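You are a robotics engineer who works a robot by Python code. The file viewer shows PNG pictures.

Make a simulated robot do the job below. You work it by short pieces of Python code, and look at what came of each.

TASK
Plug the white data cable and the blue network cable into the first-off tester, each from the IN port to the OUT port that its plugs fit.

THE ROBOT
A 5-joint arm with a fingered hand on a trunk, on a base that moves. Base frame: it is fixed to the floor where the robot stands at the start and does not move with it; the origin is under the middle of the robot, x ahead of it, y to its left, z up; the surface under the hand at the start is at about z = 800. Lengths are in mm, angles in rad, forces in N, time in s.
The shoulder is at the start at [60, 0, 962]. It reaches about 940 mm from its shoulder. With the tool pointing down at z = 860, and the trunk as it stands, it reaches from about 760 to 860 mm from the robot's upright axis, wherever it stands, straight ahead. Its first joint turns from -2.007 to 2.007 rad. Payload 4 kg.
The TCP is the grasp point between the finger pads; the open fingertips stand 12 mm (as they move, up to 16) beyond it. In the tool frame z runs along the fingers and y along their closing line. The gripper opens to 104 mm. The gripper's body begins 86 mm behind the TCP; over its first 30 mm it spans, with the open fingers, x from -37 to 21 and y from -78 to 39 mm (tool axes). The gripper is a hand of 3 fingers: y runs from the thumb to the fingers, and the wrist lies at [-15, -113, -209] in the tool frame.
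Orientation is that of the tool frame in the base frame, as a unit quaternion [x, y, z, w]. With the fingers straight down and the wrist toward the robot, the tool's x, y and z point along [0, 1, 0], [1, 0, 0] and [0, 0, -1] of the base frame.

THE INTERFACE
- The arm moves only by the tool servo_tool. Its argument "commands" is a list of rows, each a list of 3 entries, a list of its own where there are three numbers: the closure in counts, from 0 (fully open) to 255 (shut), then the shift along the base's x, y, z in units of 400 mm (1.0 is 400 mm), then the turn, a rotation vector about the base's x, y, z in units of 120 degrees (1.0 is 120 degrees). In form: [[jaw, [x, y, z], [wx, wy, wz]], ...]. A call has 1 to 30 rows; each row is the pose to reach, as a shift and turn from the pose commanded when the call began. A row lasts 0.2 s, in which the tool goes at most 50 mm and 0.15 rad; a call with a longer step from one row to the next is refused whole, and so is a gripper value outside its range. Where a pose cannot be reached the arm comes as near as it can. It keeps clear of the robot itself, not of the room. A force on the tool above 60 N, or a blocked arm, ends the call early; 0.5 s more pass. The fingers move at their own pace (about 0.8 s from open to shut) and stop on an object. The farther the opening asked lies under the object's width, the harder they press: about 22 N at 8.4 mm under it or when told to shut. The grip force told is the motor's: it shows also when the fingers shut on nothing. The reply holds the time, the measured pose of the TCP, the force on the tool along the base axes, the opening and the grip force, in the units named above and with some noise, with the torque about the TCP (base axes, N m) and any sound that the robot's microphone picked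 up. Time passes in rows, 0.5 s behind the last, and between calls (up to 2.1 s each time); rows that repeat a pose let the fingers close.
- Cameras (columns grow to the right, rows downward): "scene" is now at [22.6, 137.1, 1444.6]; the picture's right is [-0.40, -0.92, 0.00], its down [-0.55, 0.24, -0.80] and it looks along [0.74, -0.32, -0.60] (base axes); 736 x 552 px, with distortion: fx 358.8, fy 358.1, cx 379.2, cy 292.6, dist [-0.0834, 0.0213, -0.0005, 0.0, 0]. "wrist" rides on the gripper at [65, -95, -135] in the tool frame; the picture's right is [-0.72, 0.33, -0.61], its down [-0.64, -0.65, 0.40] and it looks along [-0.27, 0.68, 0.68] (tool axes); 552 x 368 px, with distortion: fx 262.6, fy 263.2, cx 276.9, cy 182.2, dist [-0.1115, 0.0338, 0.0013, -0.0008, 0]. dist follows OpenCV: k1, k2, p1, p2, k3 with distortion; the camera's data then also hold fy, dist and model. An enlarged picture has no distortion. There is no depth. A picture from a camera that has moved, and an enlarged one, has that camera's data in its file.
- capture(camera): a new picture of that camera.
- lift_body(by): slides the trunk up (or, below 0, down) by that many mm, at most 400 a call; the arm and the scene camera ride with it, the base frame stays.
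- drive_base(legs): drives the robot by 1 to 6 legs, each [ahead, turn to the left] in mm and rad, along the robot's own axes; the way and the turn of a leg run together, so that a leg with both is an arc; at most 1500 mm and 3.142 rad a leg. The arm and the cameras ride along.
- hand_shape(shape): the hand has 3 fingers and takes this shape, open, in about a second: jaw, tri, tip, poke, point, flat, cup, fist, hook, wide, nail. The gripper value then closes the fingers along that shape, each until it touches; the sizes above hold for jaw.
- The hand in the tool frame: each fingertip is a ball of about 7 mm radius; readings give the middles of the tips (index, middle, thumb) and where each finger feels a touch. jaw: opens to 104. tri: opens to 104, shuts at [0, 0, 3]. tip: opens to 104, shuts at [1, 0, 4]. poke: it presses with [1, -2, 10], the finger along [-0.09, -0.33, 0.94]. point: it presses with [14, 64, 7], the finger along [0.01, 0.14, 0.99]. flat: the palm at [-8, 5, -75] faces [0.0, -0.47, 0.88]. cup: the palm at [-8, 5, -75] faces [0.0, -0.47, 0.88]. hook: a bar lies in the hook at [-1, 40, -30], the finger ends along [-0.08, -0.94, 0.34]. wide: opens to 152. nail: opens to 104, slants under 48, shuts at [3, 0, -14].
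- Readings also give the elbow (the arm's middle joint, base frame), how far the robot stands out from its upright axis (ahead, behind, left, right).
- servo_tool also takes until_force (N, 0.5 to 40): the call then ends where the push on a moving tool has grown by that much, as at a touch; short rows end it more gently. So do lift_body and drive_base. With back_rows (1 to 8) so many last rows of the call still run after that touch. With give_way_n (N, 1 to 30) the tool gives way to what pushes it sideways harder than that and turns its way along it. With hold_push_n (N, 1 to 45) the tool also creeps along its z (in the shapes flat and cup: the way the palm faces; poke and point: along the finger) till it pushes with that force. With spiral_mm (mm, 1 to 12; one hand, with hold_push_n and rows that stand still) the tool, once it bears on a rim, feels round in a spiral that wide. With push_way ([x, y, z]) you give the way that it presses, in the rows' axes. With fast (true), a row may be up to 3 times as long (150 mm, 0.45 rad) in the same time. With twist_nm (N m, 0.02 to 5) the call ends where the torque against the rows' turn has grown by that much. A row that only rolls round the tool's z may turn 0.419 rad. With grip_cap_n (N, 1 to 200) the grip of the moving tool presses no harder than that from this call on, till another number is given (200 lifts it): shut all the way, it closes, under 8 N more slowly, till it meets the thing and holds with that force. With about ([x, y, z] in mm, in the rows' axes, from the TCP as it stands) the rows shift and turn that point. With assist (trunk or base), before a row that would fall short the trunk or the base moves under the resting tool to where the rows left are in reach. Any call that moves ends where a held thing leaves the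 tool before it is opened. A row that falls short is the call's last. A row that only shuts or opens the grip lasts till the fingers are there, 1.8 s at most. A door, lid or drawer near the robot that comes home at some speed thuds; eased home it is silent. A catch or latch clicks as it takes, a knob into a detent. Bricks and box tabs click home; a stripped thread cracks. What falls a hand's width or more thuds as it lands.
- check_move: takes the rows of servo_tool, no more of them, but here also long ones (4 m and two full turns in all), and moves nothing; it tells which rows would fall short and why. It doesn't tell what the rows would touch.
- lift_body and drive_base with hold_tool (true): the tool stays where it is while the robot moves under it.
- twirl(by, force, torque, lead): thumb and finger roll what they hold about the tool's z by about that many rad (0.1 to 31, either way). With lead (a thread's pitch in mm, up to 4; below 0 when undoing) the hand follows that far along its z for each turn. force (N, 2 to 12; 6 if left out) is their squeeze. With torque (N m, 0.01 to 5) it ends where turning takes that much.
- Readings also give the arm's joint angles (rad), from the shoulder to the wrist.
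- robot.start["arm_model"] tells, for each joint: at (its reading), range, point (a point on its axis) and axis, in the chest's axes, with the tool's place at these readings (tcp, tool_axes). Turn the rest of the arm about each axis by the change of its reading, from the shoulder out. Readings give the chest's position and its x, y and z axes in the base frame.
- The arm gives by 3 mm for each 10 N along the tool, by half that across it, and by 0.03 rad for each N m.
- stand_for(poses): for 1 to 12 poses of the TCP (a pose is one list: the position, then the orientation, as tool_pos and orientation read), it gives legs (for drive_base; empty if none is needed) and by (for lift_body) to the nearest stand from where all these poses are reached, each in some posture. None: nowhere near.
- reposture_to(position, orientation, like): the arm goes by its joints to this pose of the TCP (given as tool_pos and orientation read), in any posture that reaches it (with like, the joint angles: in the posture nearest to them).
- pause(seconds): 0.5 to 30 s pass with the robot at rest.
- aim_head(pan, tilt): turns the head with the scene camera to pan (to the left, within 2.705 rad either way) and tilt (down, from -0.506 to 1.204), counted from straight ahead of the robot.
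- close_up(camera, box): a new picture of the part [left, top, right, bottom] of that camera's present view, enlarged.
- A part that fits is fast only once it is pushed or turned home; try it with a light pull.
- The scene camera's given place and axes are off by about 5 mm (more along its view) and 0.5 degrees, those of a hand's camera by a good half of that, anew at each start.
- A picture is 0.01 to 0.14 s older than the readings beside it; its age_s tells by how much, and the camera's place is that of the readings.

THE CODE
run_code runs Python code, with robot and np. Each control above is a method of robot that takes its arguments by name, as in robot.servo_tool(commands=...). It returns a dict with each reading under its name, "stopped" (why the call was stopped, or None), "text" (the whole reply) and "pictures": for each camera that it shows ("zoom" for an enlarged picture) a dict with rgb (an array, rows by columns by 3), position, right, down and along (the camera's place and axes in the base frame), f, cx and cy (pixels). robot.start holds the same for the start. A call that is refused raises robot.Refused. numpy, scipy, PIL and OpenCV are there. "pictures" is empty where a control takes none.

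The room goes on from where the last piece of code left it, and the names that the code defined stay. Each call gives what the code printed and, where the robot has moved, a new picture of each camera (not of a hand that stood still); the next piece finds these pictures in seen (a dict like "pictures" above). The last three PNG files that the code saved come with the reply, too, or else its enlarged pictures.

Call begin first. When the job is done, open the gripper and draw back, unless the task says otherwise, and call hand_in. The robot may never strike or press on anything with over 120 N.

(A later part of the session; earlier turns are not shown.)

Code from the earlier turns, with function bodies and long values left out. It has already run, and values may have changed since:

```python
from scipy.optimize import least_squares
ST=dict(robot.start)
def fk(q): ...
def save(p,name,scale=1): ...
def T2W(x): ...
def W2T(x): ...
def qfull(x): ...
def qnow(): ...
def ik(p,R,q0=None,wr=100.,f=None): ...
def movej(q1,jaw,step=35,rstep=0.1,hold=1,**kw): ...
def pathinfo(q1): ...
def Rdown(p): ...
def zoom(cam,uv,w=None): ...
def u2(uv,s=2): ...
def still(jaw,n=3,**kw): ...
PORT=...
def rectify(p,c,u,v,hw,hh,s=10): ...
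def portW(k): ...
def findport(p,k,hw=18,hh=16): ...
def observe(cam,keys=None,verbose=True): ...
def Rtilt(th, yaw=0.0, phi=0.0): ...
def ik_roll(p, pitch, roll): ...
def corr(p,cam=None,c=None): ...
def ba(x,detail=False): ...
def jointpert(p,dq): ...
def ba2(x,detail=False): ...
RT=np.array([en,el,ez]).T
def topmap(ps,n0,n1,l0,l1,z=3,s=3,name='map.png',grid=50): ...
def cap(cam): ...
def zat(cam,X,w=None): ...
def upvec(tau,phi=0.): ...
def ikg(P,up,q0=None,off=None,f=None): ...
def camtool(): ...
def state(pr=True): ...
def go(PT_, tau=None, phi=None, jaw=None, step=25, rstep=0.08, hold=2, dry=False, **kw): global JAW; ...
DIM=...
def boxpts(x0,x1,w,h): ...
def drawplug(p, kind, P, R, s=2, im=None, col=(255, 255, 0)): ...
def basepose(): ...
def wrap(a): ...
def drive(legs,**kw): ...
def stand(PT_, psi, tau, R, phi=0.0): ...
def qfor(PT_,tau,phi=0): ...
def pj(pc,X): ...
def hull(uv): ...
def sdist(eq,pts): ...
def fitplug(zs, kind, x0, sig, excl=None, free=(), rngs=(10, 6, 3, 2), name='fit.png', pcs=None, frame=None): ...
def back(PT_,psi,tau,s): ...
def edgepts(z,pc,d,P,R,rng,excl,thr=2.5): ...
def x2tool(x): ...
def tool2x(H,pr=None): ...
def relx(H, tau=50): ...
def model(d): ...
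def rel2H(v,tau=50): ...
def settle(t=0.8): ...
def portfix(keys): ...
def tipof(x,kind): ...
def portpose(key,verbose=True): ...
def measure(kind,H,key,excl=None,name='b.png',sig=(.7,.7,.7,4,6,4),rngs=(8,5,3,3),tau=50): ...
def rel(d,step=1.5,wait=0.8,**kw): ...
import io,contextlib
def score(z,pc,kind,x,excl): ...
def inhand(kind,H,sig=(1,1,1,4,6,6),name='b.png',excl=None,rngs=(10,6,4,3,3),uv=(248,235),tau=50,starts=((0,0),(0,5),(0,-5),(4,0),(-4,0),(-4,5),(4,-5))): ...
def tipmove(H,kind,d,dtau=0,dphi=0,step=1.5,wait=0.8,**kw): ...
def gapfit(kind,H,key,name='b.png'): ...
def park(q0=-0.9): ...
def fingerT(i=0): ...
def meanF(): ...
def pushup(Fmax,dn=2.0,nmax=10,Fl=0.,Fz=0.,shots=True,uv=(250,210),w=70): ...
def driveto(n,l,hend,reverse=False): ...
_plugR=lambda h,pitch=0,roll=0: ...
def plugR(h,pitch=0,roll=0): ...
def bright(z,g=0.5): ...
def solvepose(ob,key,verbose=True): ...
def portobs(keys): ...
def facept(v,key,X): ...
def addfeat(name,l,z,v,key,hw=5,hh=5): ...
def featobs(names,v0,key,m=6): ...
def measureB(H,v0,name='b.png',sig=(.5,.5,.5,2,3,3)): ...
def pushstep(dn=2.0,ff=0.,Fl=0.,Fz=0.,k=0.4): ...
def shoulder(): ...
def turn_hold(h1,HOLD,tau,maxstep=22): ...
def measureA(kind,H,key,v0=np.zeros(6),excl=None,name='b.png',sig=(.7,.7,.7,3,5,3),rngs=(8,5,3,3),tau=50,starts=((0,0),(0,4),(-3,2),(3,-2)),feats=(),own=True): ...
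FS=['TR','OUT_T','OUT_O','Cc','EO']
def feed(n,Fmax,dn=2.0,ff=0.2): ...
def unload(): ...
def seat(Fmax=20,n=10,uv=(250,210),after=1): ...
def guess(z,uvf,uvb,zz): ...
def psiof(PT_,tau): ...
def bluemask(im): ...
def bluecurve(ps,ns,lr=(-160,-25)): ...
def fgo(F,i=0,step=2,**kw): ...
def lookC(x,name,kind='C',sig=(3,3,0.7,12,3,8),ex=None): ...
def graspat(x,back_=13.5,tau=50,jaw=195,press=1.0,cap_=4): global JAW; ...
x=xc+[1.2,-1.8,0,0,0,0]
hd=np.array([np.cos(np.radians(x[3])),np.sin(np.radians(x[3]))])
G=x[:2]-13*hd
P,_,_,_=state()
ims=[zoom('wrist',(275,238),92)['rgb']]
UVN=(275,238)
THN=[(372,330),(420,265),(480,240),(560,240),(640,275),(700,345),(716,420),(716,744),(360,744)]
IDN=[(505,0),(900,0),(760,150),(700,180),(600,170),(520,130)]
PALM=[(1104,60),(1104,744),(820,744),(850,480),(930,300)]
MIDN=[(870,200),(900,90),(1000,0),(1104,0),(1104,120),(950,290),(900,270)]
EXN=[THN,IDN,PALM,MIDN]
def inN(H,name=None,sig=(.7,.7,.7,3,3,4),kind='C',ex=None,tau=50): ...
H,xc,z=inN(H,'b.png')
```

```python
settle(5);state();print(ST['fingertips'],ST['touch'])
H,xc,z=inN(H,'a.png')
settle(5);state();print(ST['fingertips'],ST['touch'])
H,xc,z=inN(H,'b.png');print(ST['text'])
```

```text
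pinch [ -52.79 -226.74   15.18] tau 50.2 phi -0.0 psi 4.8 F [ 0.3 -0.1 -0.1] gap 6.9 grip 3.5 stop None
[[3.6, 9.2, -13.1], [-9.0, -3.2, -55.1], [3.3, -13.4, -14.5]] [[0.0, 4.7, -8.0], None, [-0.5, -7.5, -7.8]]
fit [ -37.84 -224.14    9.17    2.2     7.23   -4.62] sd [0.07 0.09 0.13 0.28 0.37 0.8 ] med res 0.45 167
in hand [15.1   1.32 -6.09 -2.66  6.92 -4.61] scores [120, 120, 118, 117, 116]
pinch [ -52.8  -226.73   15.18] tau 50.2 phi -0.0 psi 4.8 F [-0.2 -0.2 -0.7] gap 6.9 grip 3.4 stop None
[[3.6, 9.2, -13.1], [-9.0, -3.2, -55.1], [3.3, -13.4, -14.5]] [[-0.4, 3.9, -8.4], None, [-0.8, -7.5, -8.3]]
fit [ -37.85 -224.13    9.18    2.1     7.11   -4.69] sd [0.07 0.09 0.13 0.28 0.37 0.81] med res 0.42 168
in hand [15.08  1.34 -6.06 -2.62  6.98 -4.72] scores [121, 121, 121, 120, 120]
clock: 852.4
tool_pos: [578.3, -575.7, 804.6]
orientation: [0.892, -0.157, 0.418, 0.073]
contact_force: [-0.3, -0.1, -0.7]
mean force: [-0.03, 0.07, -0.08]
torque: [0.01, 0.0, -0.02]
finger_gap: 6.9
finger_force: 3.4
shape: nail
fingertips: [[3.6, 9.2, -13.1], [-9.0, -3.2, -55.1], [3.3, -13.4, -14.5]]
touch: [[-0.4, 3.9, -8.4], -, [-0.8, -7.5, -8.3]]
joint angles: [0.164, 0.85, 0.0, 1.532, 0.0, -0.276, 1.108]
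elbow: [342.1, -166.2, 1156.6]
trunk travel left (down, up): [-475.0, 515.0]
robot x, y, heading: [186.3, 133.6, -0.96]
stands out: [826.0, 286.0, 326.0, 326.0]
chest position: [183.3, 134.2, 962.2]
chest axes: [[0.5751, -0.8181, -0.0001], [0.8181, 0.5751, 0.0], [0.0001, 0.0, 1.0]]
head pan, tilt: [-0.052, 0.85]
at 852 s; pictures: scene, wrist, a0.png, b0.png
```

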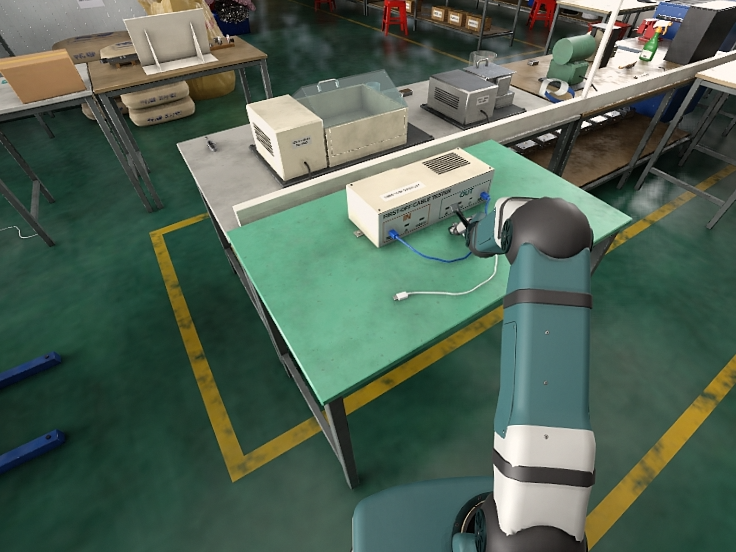

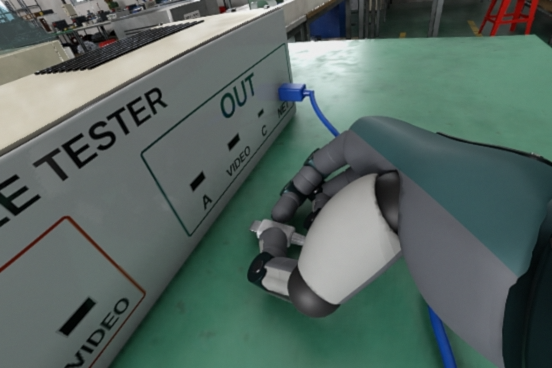

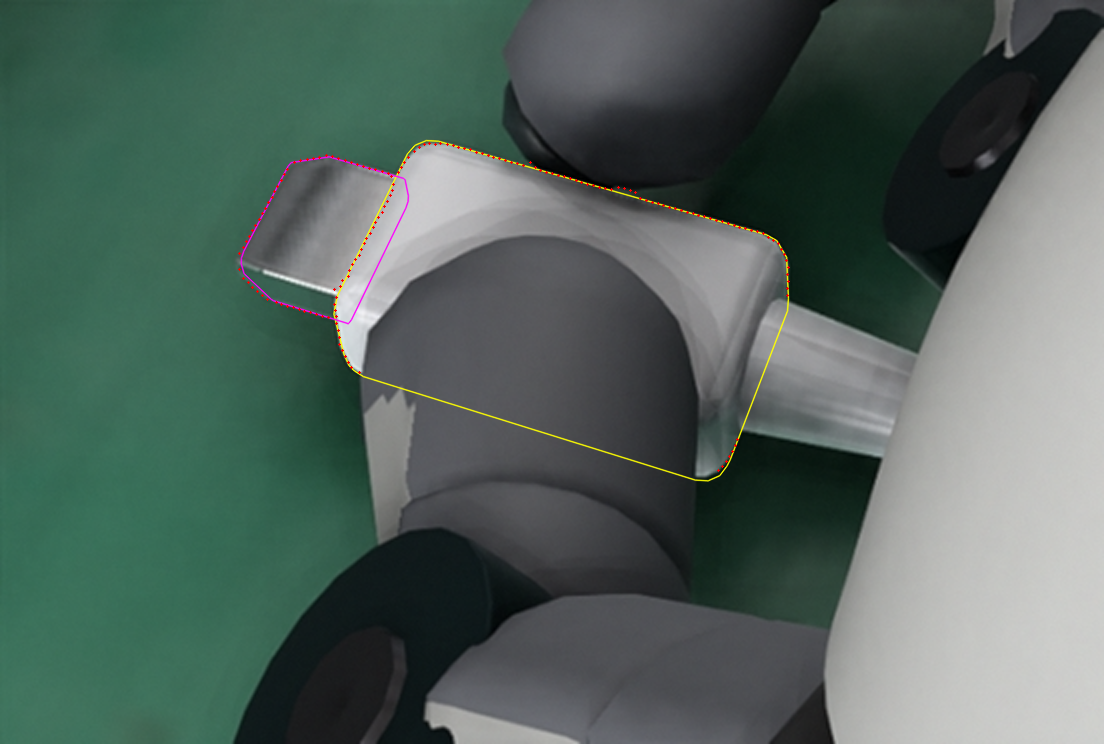

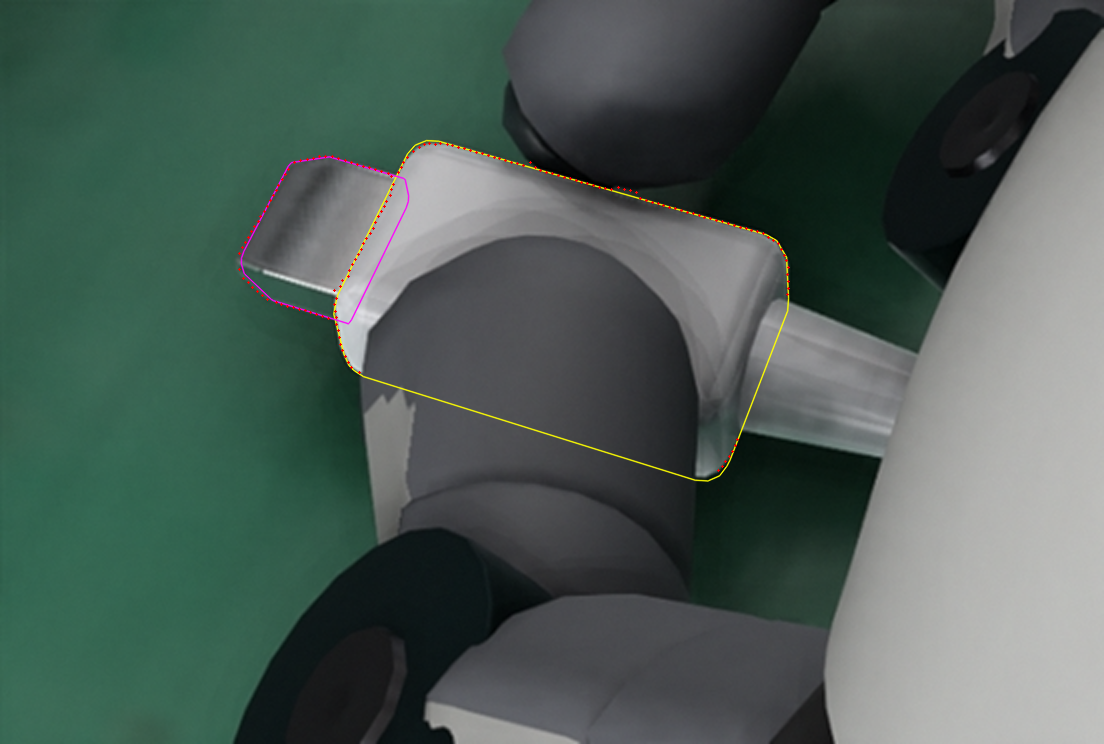

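```python
def poseof(q,H):
    return tool2x(H,fk(q))
def aim(H,kind,pitch=-1.2,roll=-1.3,P=None):
    P0,tau,phi,psi=state(False);P=P0 if P is None else np.array(P,float)
    def f(v):
        q,e=ikg(T2W(P),upvec(*np.radians(v)),qnow());x=poseof(q,H);return [x[4]-pitch,x[5]-roll]
    s=least_squares(f,[tau,phi],diff_step=1e-3,x_scale=1.0) if False else None
    v=np.array([tau,phi])
    for i in range(5):
        r=np.array(f(v));J=np.array([(np.array(f(v+d))-r)/0.5 for d in ([.5,0],[0,.5])]).T;v=v-np.linalg.solve(J,r)
    q,e=ikg(T2W(P),upvec(*np.radians(v)),qnow());x=poseof(q,H);return v,x,tipof(x,kind)-P,e
v,x,off,e=aim(H,'C',P=[-35,-315,47]);print(v,x,off,e)
go([-50,-232,35],47,0,step=3);go([-45,-270,50],45,0,step=4);settle(0.5);state()
H,xc,z=inN(H)
v,x,off,e=aim(H,'C',P=[-35,-315,47]);print(v,x,off,e)
if ST['finger_gap']>4:
    go(np.array([-14,-315,41])-off,v[0],v[1],step=4);settle();state();print(meanF(),ST['touch'])
    H,xc,z=inN(H,'a.png');print(tipof(xc,'C'),xc)
    save(zat('scene',portW('oC')),'b.png',1.5)
```

```text
[41.98  -3.795] [ -21.02  -312.429   39.002    0.316   -1.2     -1.3  ] [20.478  2.607 -8.134] 1.0000000038535217e-06
pinch [ -45.09 -270.25   49.87] tau 44.8 phi 0.0 psi 5.2 F [-0.2  0.8 -0.1] gap 5.8 grip 3.6 stop None
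in hand [14.78  1.61 -4.96 -4.58 15.   -7.13] scores [130, 130, 130, 129, 129]
[34.292 -7.09 ] [ -22.424 -311.136   38.489    1.018   -1.2     -1.3  ] [19.074  3.979 -8.647] 9.999999532479214e-07
pinch [ -33.69 -318.47   50.87] tau 34.9 phi -6.9 psi 5.0 F [-1.1  0.   0. ] gap 5.9 grip 3.5 stop None
[-0.068  0.123 -0.53 ] [[1.6, 4.1, -6.2], None, [-0.4, -7.8, -7.0]]
fit [ -20.39 -315.36   43.85   -1.98   10.25    2.73] sd [0.04 0.08 0.16 0.25 0.46 0.89] med res 0.41 170
in hand [14.94  1.06 -3.47 -6.37 25.81 -2.74] scores [138, 137, 134, 131, 116]
[ -13.99  -315.61    44.945] [ -20.387 -315.377   43.814   -2.085   10.014    2.532]
at 868 s; pictures: scene, wrist, a0.png, b.png
```

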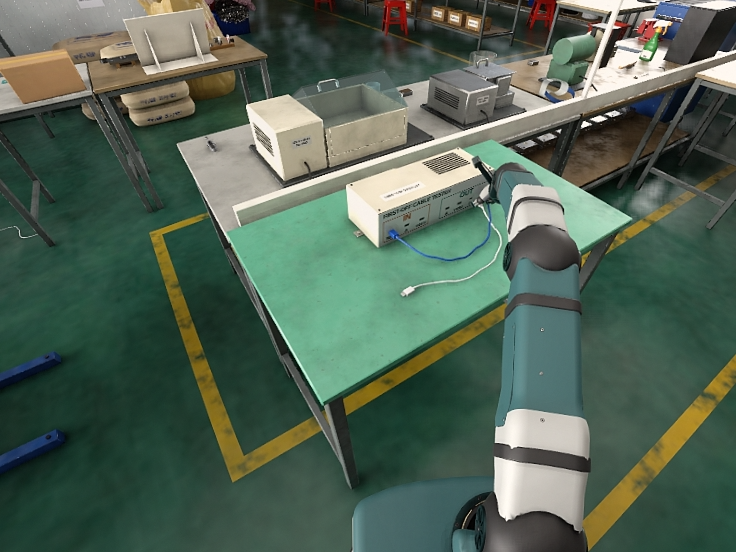

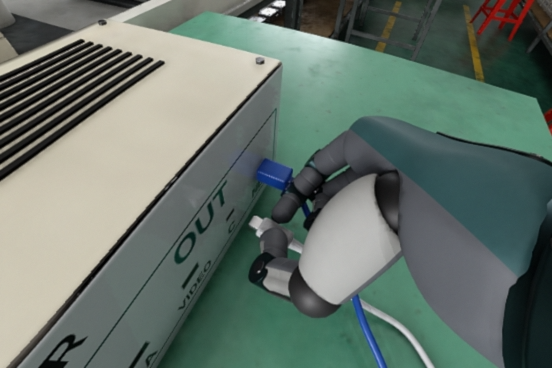

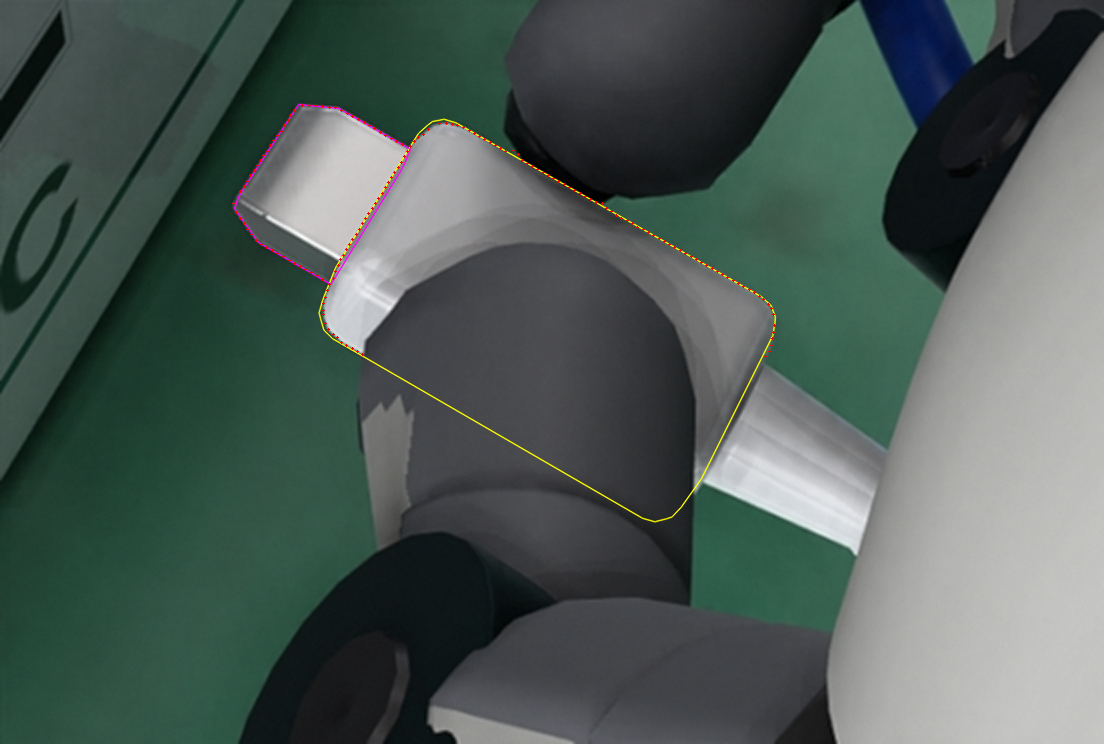

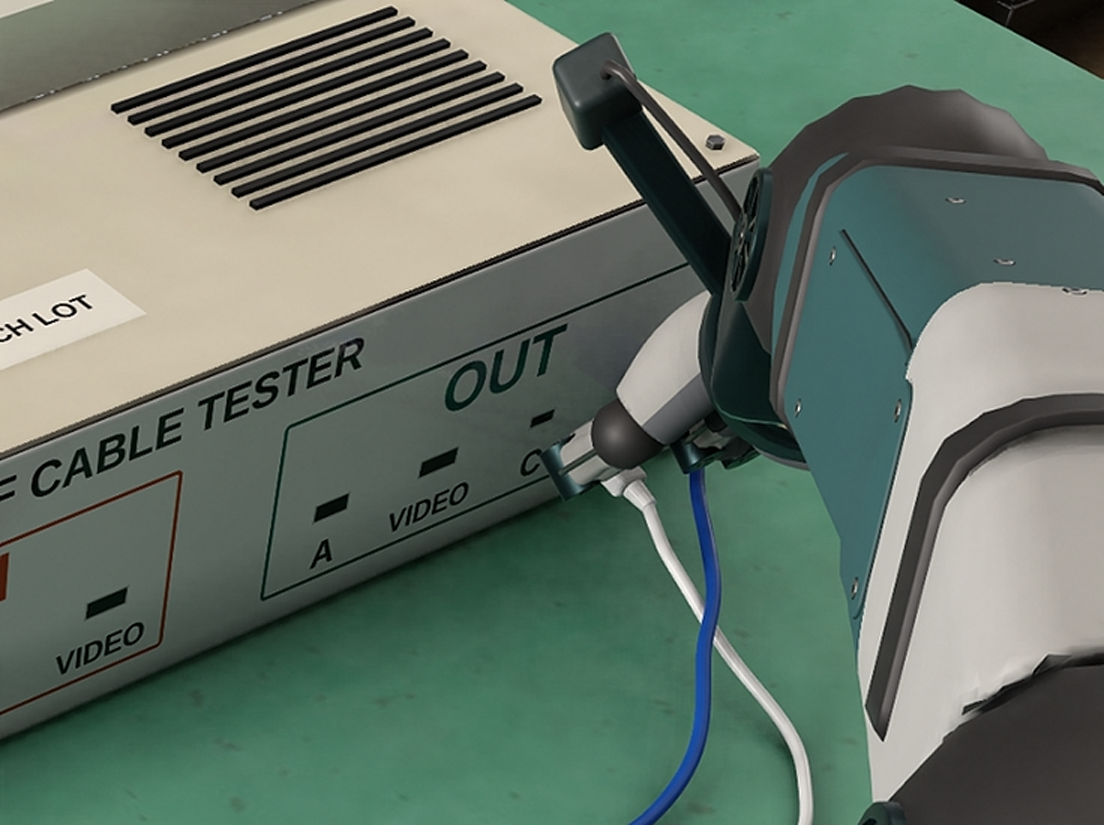

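```python
def measN(H,kind,key,v0=np.zeros(6),name='b.png',feats=FS,own=True,ex=None):
    ob=portobs([k for k in PORT if (own or k!=key) and k not in('iN','oN')])+(featobs(feats,v0,key) if feats else []);v=solvepose(ob,key)
    H,x,z=inN(H,name,kind=kind,ex=ex)
    e=tipof(x,kind)-np.r_[0,PORT[key][:2]]-v[:3];print(len(ob),'refs; TIP rel port',e.round(2),'angles',x[3:6].round(1));return H,v,e
H,v,e=measN(H,'C','oC',name=None)
tipmove(H,'C',np.array([-6,0,0])-e,dphi=3.5)
H,v,e=measN(H,'C','oC',v);print(ST['touch'],meanF())
```

```text
TR 1.0; OUT_T 0.99; OUT_O 0.98; Cc 0.98; EO 0.98; 
tester offset [1.03 0.66 2.46] mrad [-1.4 -0.5  2.8] sd [0.03 0.02 0.05] res px [-0.6  0.2  0.1 -1.6 -0.6 -1.6 -0.  -0.  -0.4  0.6  0.7  0.3  0.1  1.1  1.4 -0.1]
in hand [14.77  1.21 -3.28 -4.18 28.82 -2.71] scores [139, 139, 139, 138, 138]
8 refs; TIP rel port [-15.23  -0.95   2.77] angles [-0.4 13.2  3.2]
pinch [ -25.26 -318.25   48.83] tau 34.5 phi -3.3 psi 7.9 F [0.4 1.1 1.5] gap 6.4 grip 3.7 stop None
TR 1.0; OUT_T 0.99; OUT_O 1.0; Cc 0.97; EO 0.99; 
tester offset [0.88 1.37 2.49] mrad [-1.8  0.4  2.1] sd [0.06 0.07 0.11] res px [-0.5 -2.2 -1.  -1.2  0.2 -0.3 -0.3  0.6  0.6  0.   0.2  0.9  0.4  1. ]
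fit [ -12.73 -314.58   41.89    4.68   15.37   -9.06] sd [0.05 0.09 0.16 0.34 0.56 0.94] med res 0.37 145
in hand [ 14.36   1.48  -3.36  -2.82  30.73 -11.36] scores [117, 116, 115, 115, 114]
7 refs; TIP rel port [-7.33 -0.47  0.75] angles [ 4.5 15.1 -8.7]
[[-0.3, 4.5, -6.3], None, [-2.1, -9.3, -7.0]] [-0.251  0.952  1.12 ]
at 872 s; pictures: scene, wrist, b0.png
```

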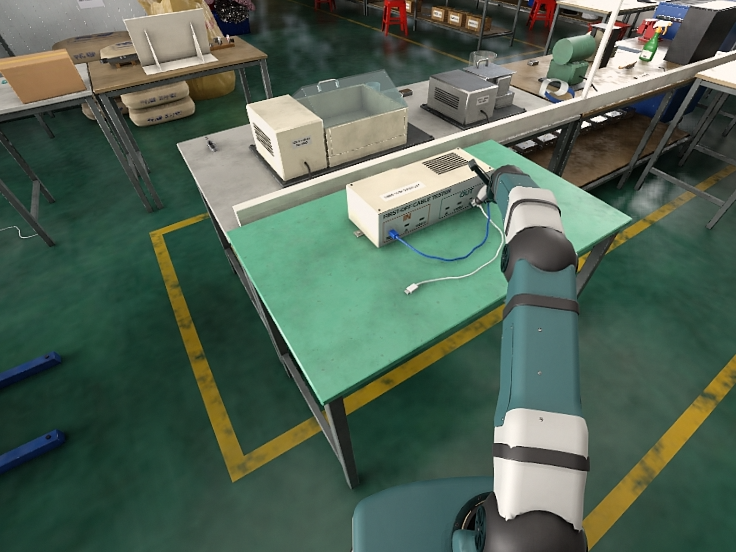

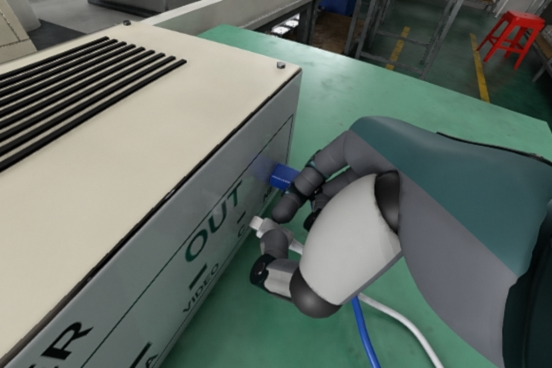

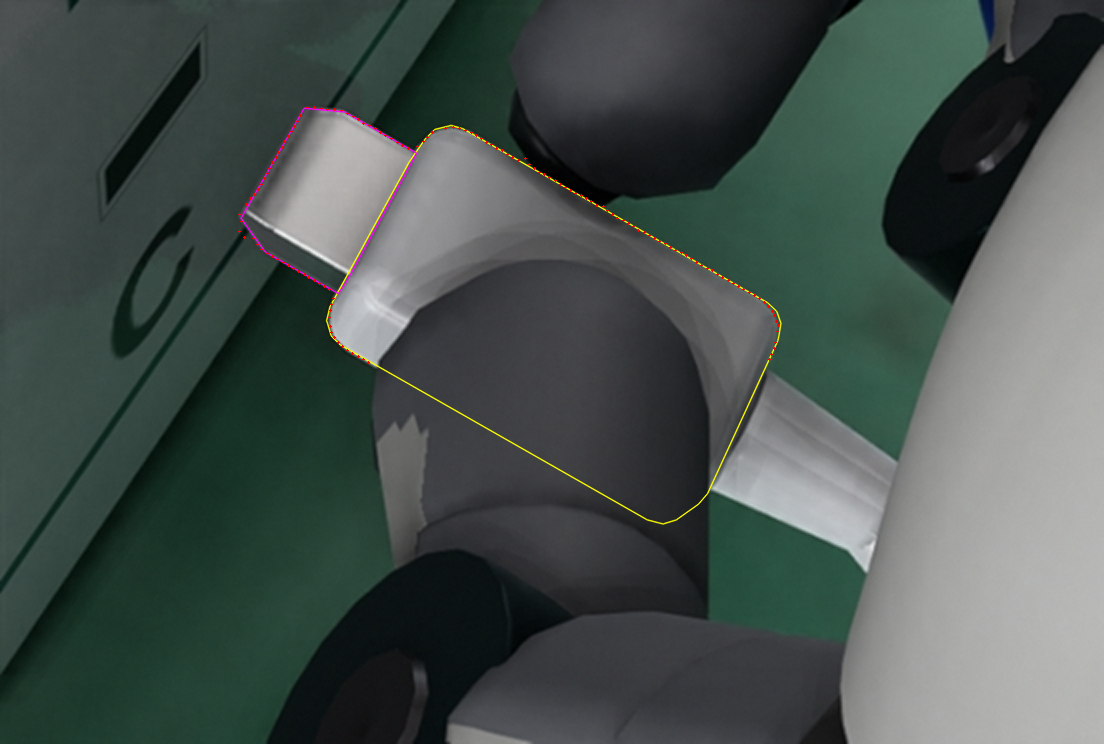

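```python
tipmove(H,'C',np.array([-2.5,0,0.2])-e,dtau=2.5,dphi=1.0,step=1.0)
H,v,e=measN(H,'C','oC',v,own=False);print(ST['touch'],meanF())
```

```text
pinch [ -21.27 -318.02   45.86] tau 36.8 phi -2.5 psi 7.0 F [-1.   1.7  1.6] gap 5.7 grip 7.9 stop None
TR 0.99; OUT_T 0.99; OUT_O 1.0; Cc 0.75; EO 0.99; 
tester offset [0.71 0.23 1.3 ] mrad [0.3 0.6 1.1] sd [0.06 0.07 0.1 ] res px [-0.7 -1.7 -0.1 -0.1  0.2 -0.1  0.2  0.4  0.4  0.7]
fit [  -7.88 -314.61   39.19    2.6    15.62   -2.49] sd [0.05 0.09 0.15 0.26 0.42 0.92] med res 0.38 173
in hand [14.88  1.48 -3.4  -4.02 29.03 -4.3 ] scores [143, 143, 143, 143, 142]
5 refs; TIP rel port [-2.34  0.46 -0.62] angles [ 2.6 15.7 -2.7]
[[-1.1, 3.6, -7.0], None, [-0.6, -8.0, -7.1]] [-0.06   1.183  1.69 ]
at 875 s; pictures: scene, wrist, b0.png
```

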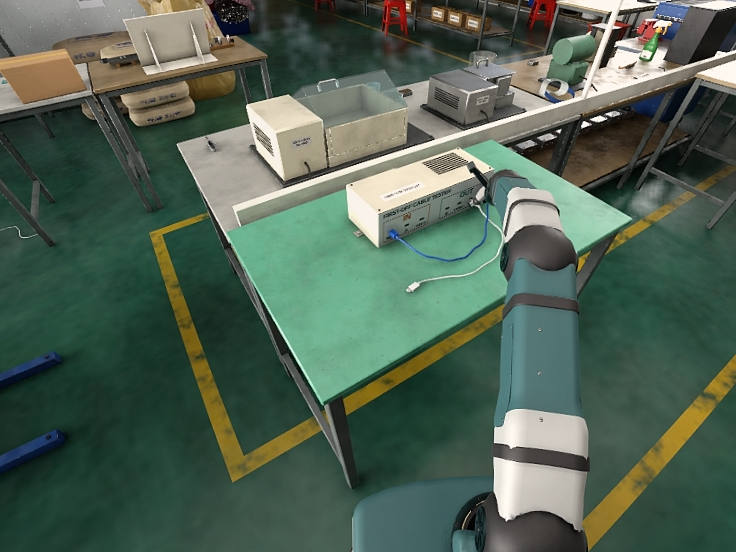

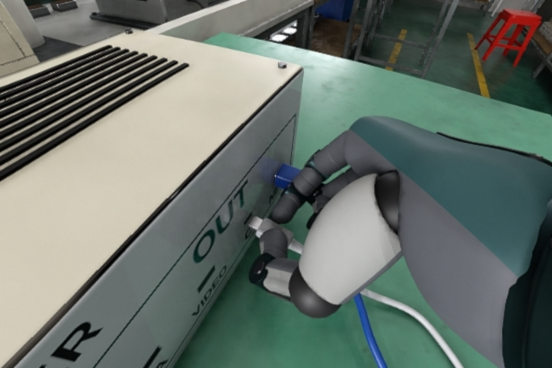

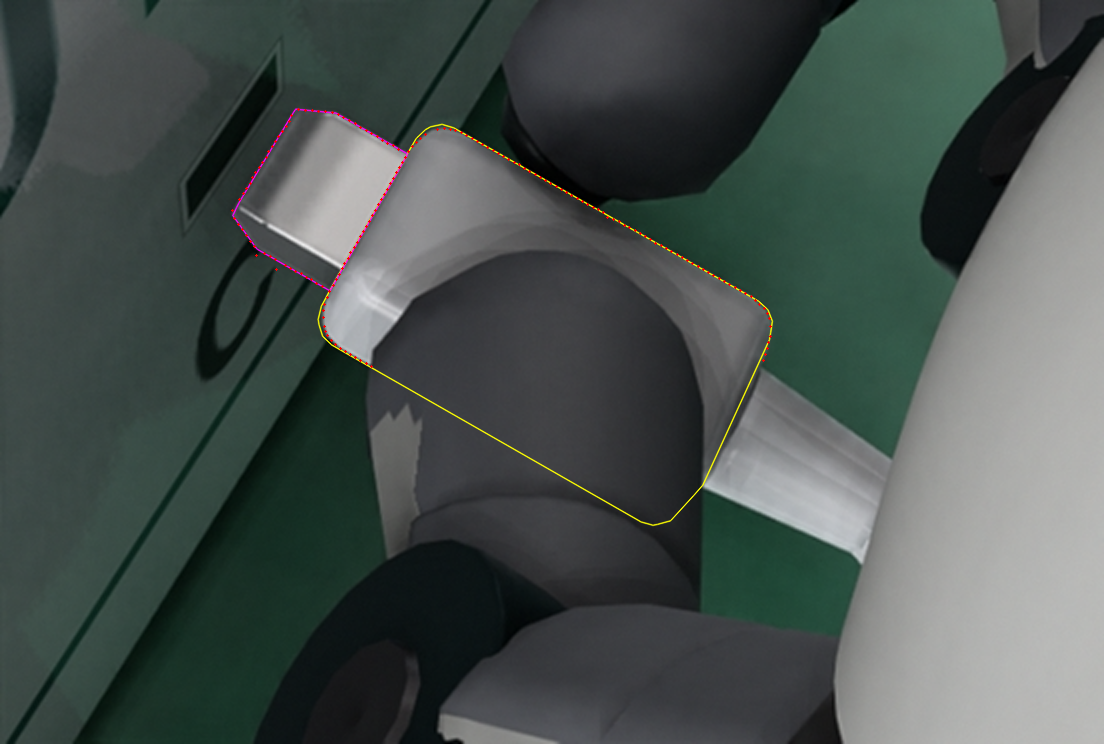

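```python
def stepN(d,name='b.png',kind='C',key='oC',feats=('TR','OUT_T','OUT_O','EO')):
    global H,v,e
    rel(d,step=0.5,wait=0.6,until_force=3)
    with contextlib.redirect_stdout(io.StringIO()) as o: H,v,e=measN(H,kind,key,v,own=False,name=name,feats=feats)
    print('   ',o.getvalue().strip().split('\n')[-1]);return zoom('wrist',(262,224),60)['rgb']
ims=[stepN([1.5,-0.4,0.4],None)]
ims.append(stepN([1.2,0,0]-np.r_[0,e[1],e[2]+0.2]*0.7,None))
save(np.vstack(ims),'a.png',1.5)
```

```text
pinch [ -19.08 -318.63   46.28] tau 37.0 phi -2.4 psi 7.1 F [0.5 2.3 1.1] gap 5.4 grip 7.5 stop None
   mean F [-0.56  2.18  1.62] torque [-0.08, 0.01, -0.02] touch [[-0.8, 3.6, -6.9], None, [-1.8, -8.4, -6.9]]
    5 refs; TIP rel port [-0.51  0.21  0.1 ] angles [ 4.2 15.5 -2.9]
pinch [ -18.99 -318.83   46.26] tau 37.0 phi -2.3 psi 7.1 F [-0.3  3.3  1.6] gap 5.5 grip 7.6 stop None
   mean F [-0.51  2.98  2.42] torque [-0.13, 0.07, -0.08] touch [[-0.7, 4.3, -6.8], None, [-1.4, -7.8, -7.6]]
    5 refs; TIP rel port [-0.24  0.08 -1.61] angles [ 4.7 11.  -5.4]
at 879 s; pictures: scene, wrist, a.png
```

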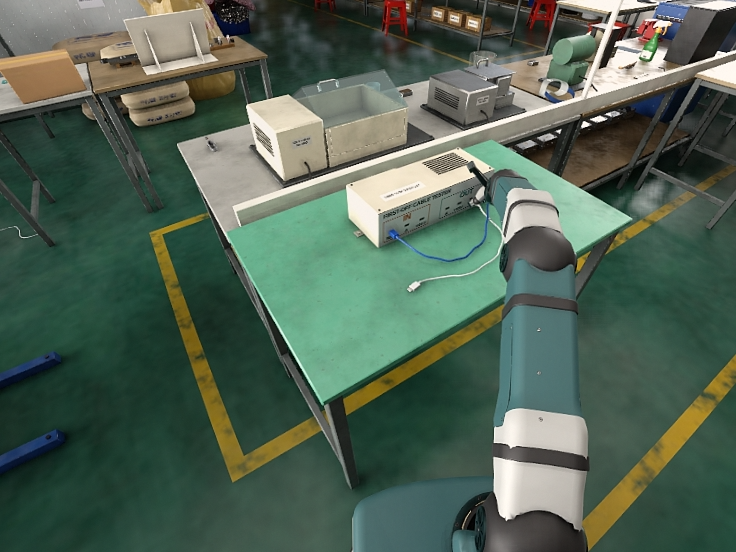

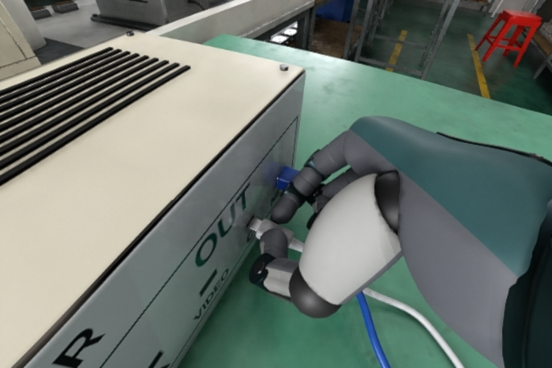

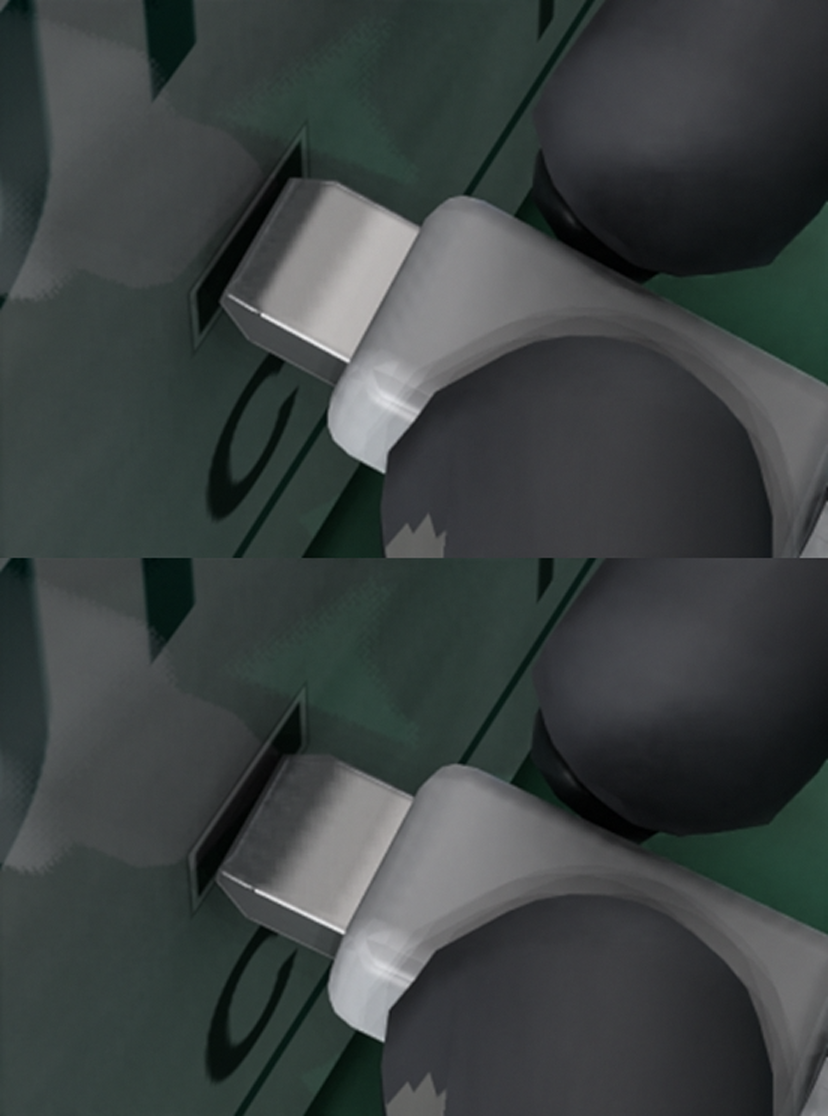

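```python
settle(1.5);Fw=np.array(ST['mean force']);Tq=np.array(ST['torque'])*1000
p,R=camtool();r0=np.cross(Fw,Tq)/(Fw@Fw);print('line of action T',W2T(p+r0),(Fw@RT/np.linalg.norm(Fw)).round(2),ST['fingertips'])
ims=[stepN([-0.4,0,1.6],'b.png')]
save(np.vstack(ims),'a.png',1.5);save(zat('scene',portW('oC'),122),'c.png',1.5)
```

```text
line of action T [ -13.24  -339.728   54.729] [-0.32  0.67  0.67] [[3.9, 9.0, -12.5], [-8.5, -2.4, -58.7], [1.8, -14.6, -14.7]]
pinch [ -17.41 -319.44   48.04] tau 37.0 phi -2.5 psi 7.1 F [1.  0.3 1. ] gap 5.9 grip 3.8 stop None
   mean F [0.46 0.54 0.49] torque [-0.02, -0.05, 0.04] touch [[-1.0, 4.1, -7.3], None, [-0.6, -8.6, -7.1]]
    5 refs; TIP rel port [ 0.52  0.17 -0.76] angles [ 3.7  9.2 -6.8]
at 883 s; pictures: scene, wrist, b0.png, a.png, c.png
```

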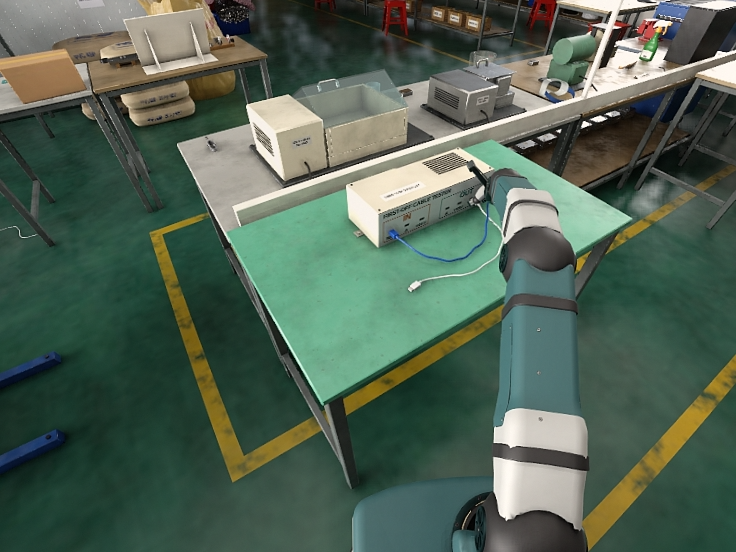

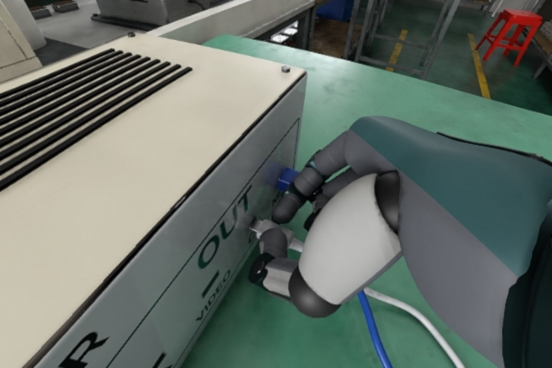

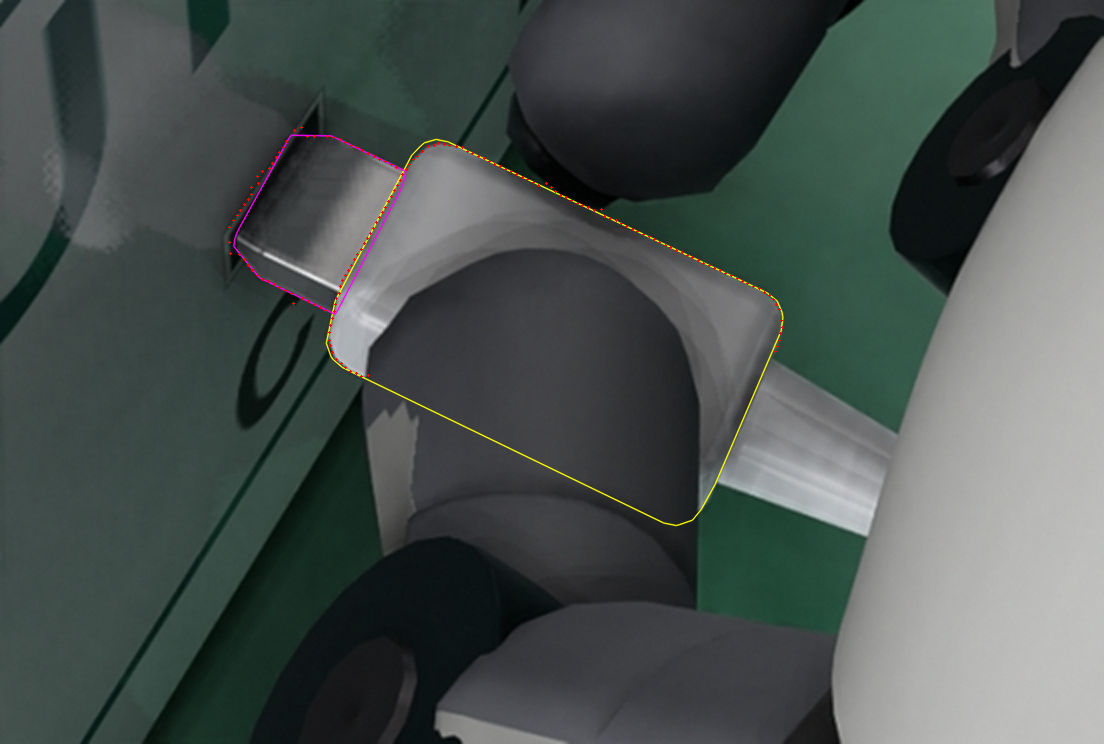

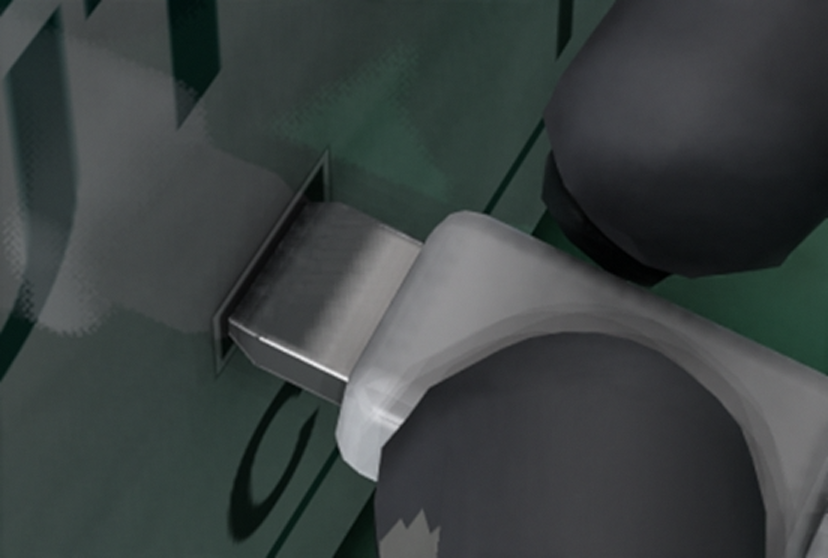

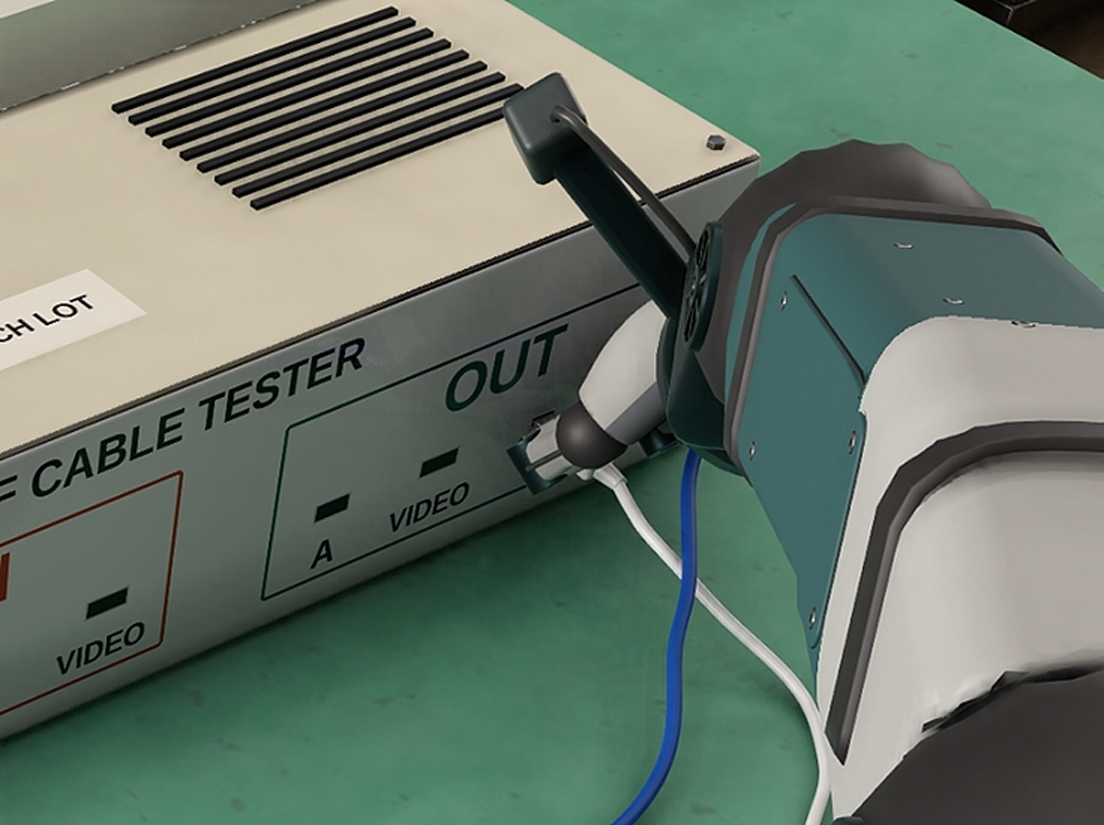

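```python
ims=[stepN([1.5,0,0.9],None)]
if meanF()[0]>-1.5: ims.append(stepN([1.5,0,0.9],None))
save(np.vstack(ims),'a.png',1.5)
```

```text
pinch [ -15.8  -316.87   49.36] tau 37.0 phi -2.7 psi 7.2 F [-1.5  0.3 -1. ] gap 5.3 grip 3.8 stop None
   mean F [-1.82  0.14 -0.45] torque [-0.02, 0.01, 0.01] touch [[-0.3, 5.7, -7.3], None, [-0.9, -8.2, -8.0]]
    5 refs; TIP rel port [ 1.41 -0.42 -1.9 ] angles [-0.9  1.5  3.2]
at 886 s; pictures: scene, wrist, a.png
```

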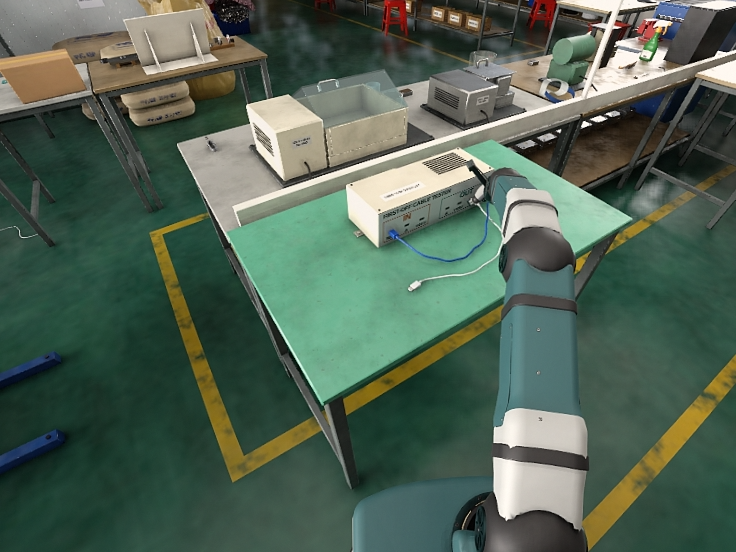

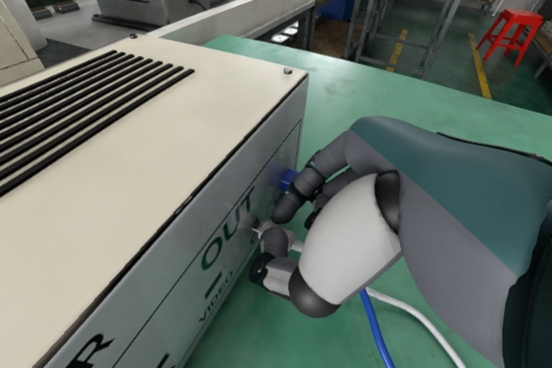

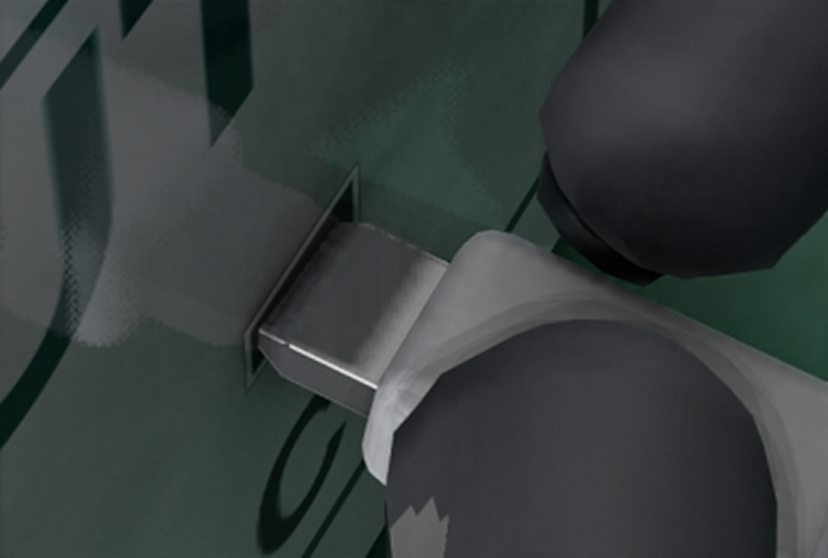

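```python
z=zoom('wrist',(258,226),46);save(bright(z,0.55),'a.png',2)
PORTX=[(200,60),(345,60),(345,140),(270,290),(200,320)]
DIM['C'].update(t=0.7,c=1.8)
H1,x,z=inhand('C',H,sig=(1.5,1.5,1.5,6,6,6),tau=50,excl=EXN+[PORTX],uv=UVN,name='b.png',rngs=(12,8,5,3,3));print(x,tipof(x,'C')-np.r_[0,PORT['oC'][:2]]-v[:3],v)
```

```text
fit [  -3.91 -313.59   40.09    1.82    6.      3.44] sd [0.07 0.15 0.27 0.4  0.67 0.95] med res 0.43 141
in hand [14.    1.32 -6.34 -5.49 19.05  1.97] scores [104, 104, 104, 104, 104, 103, 80]
[  -3.91  -313.588   40.093    1.727    5.839    3.39 ] [ 0.808 -0.358 -1.853] [1.745 1.965 2.308 0.003 0.001 0.004]
at 886 s; pictures: a.png, b0.png
```

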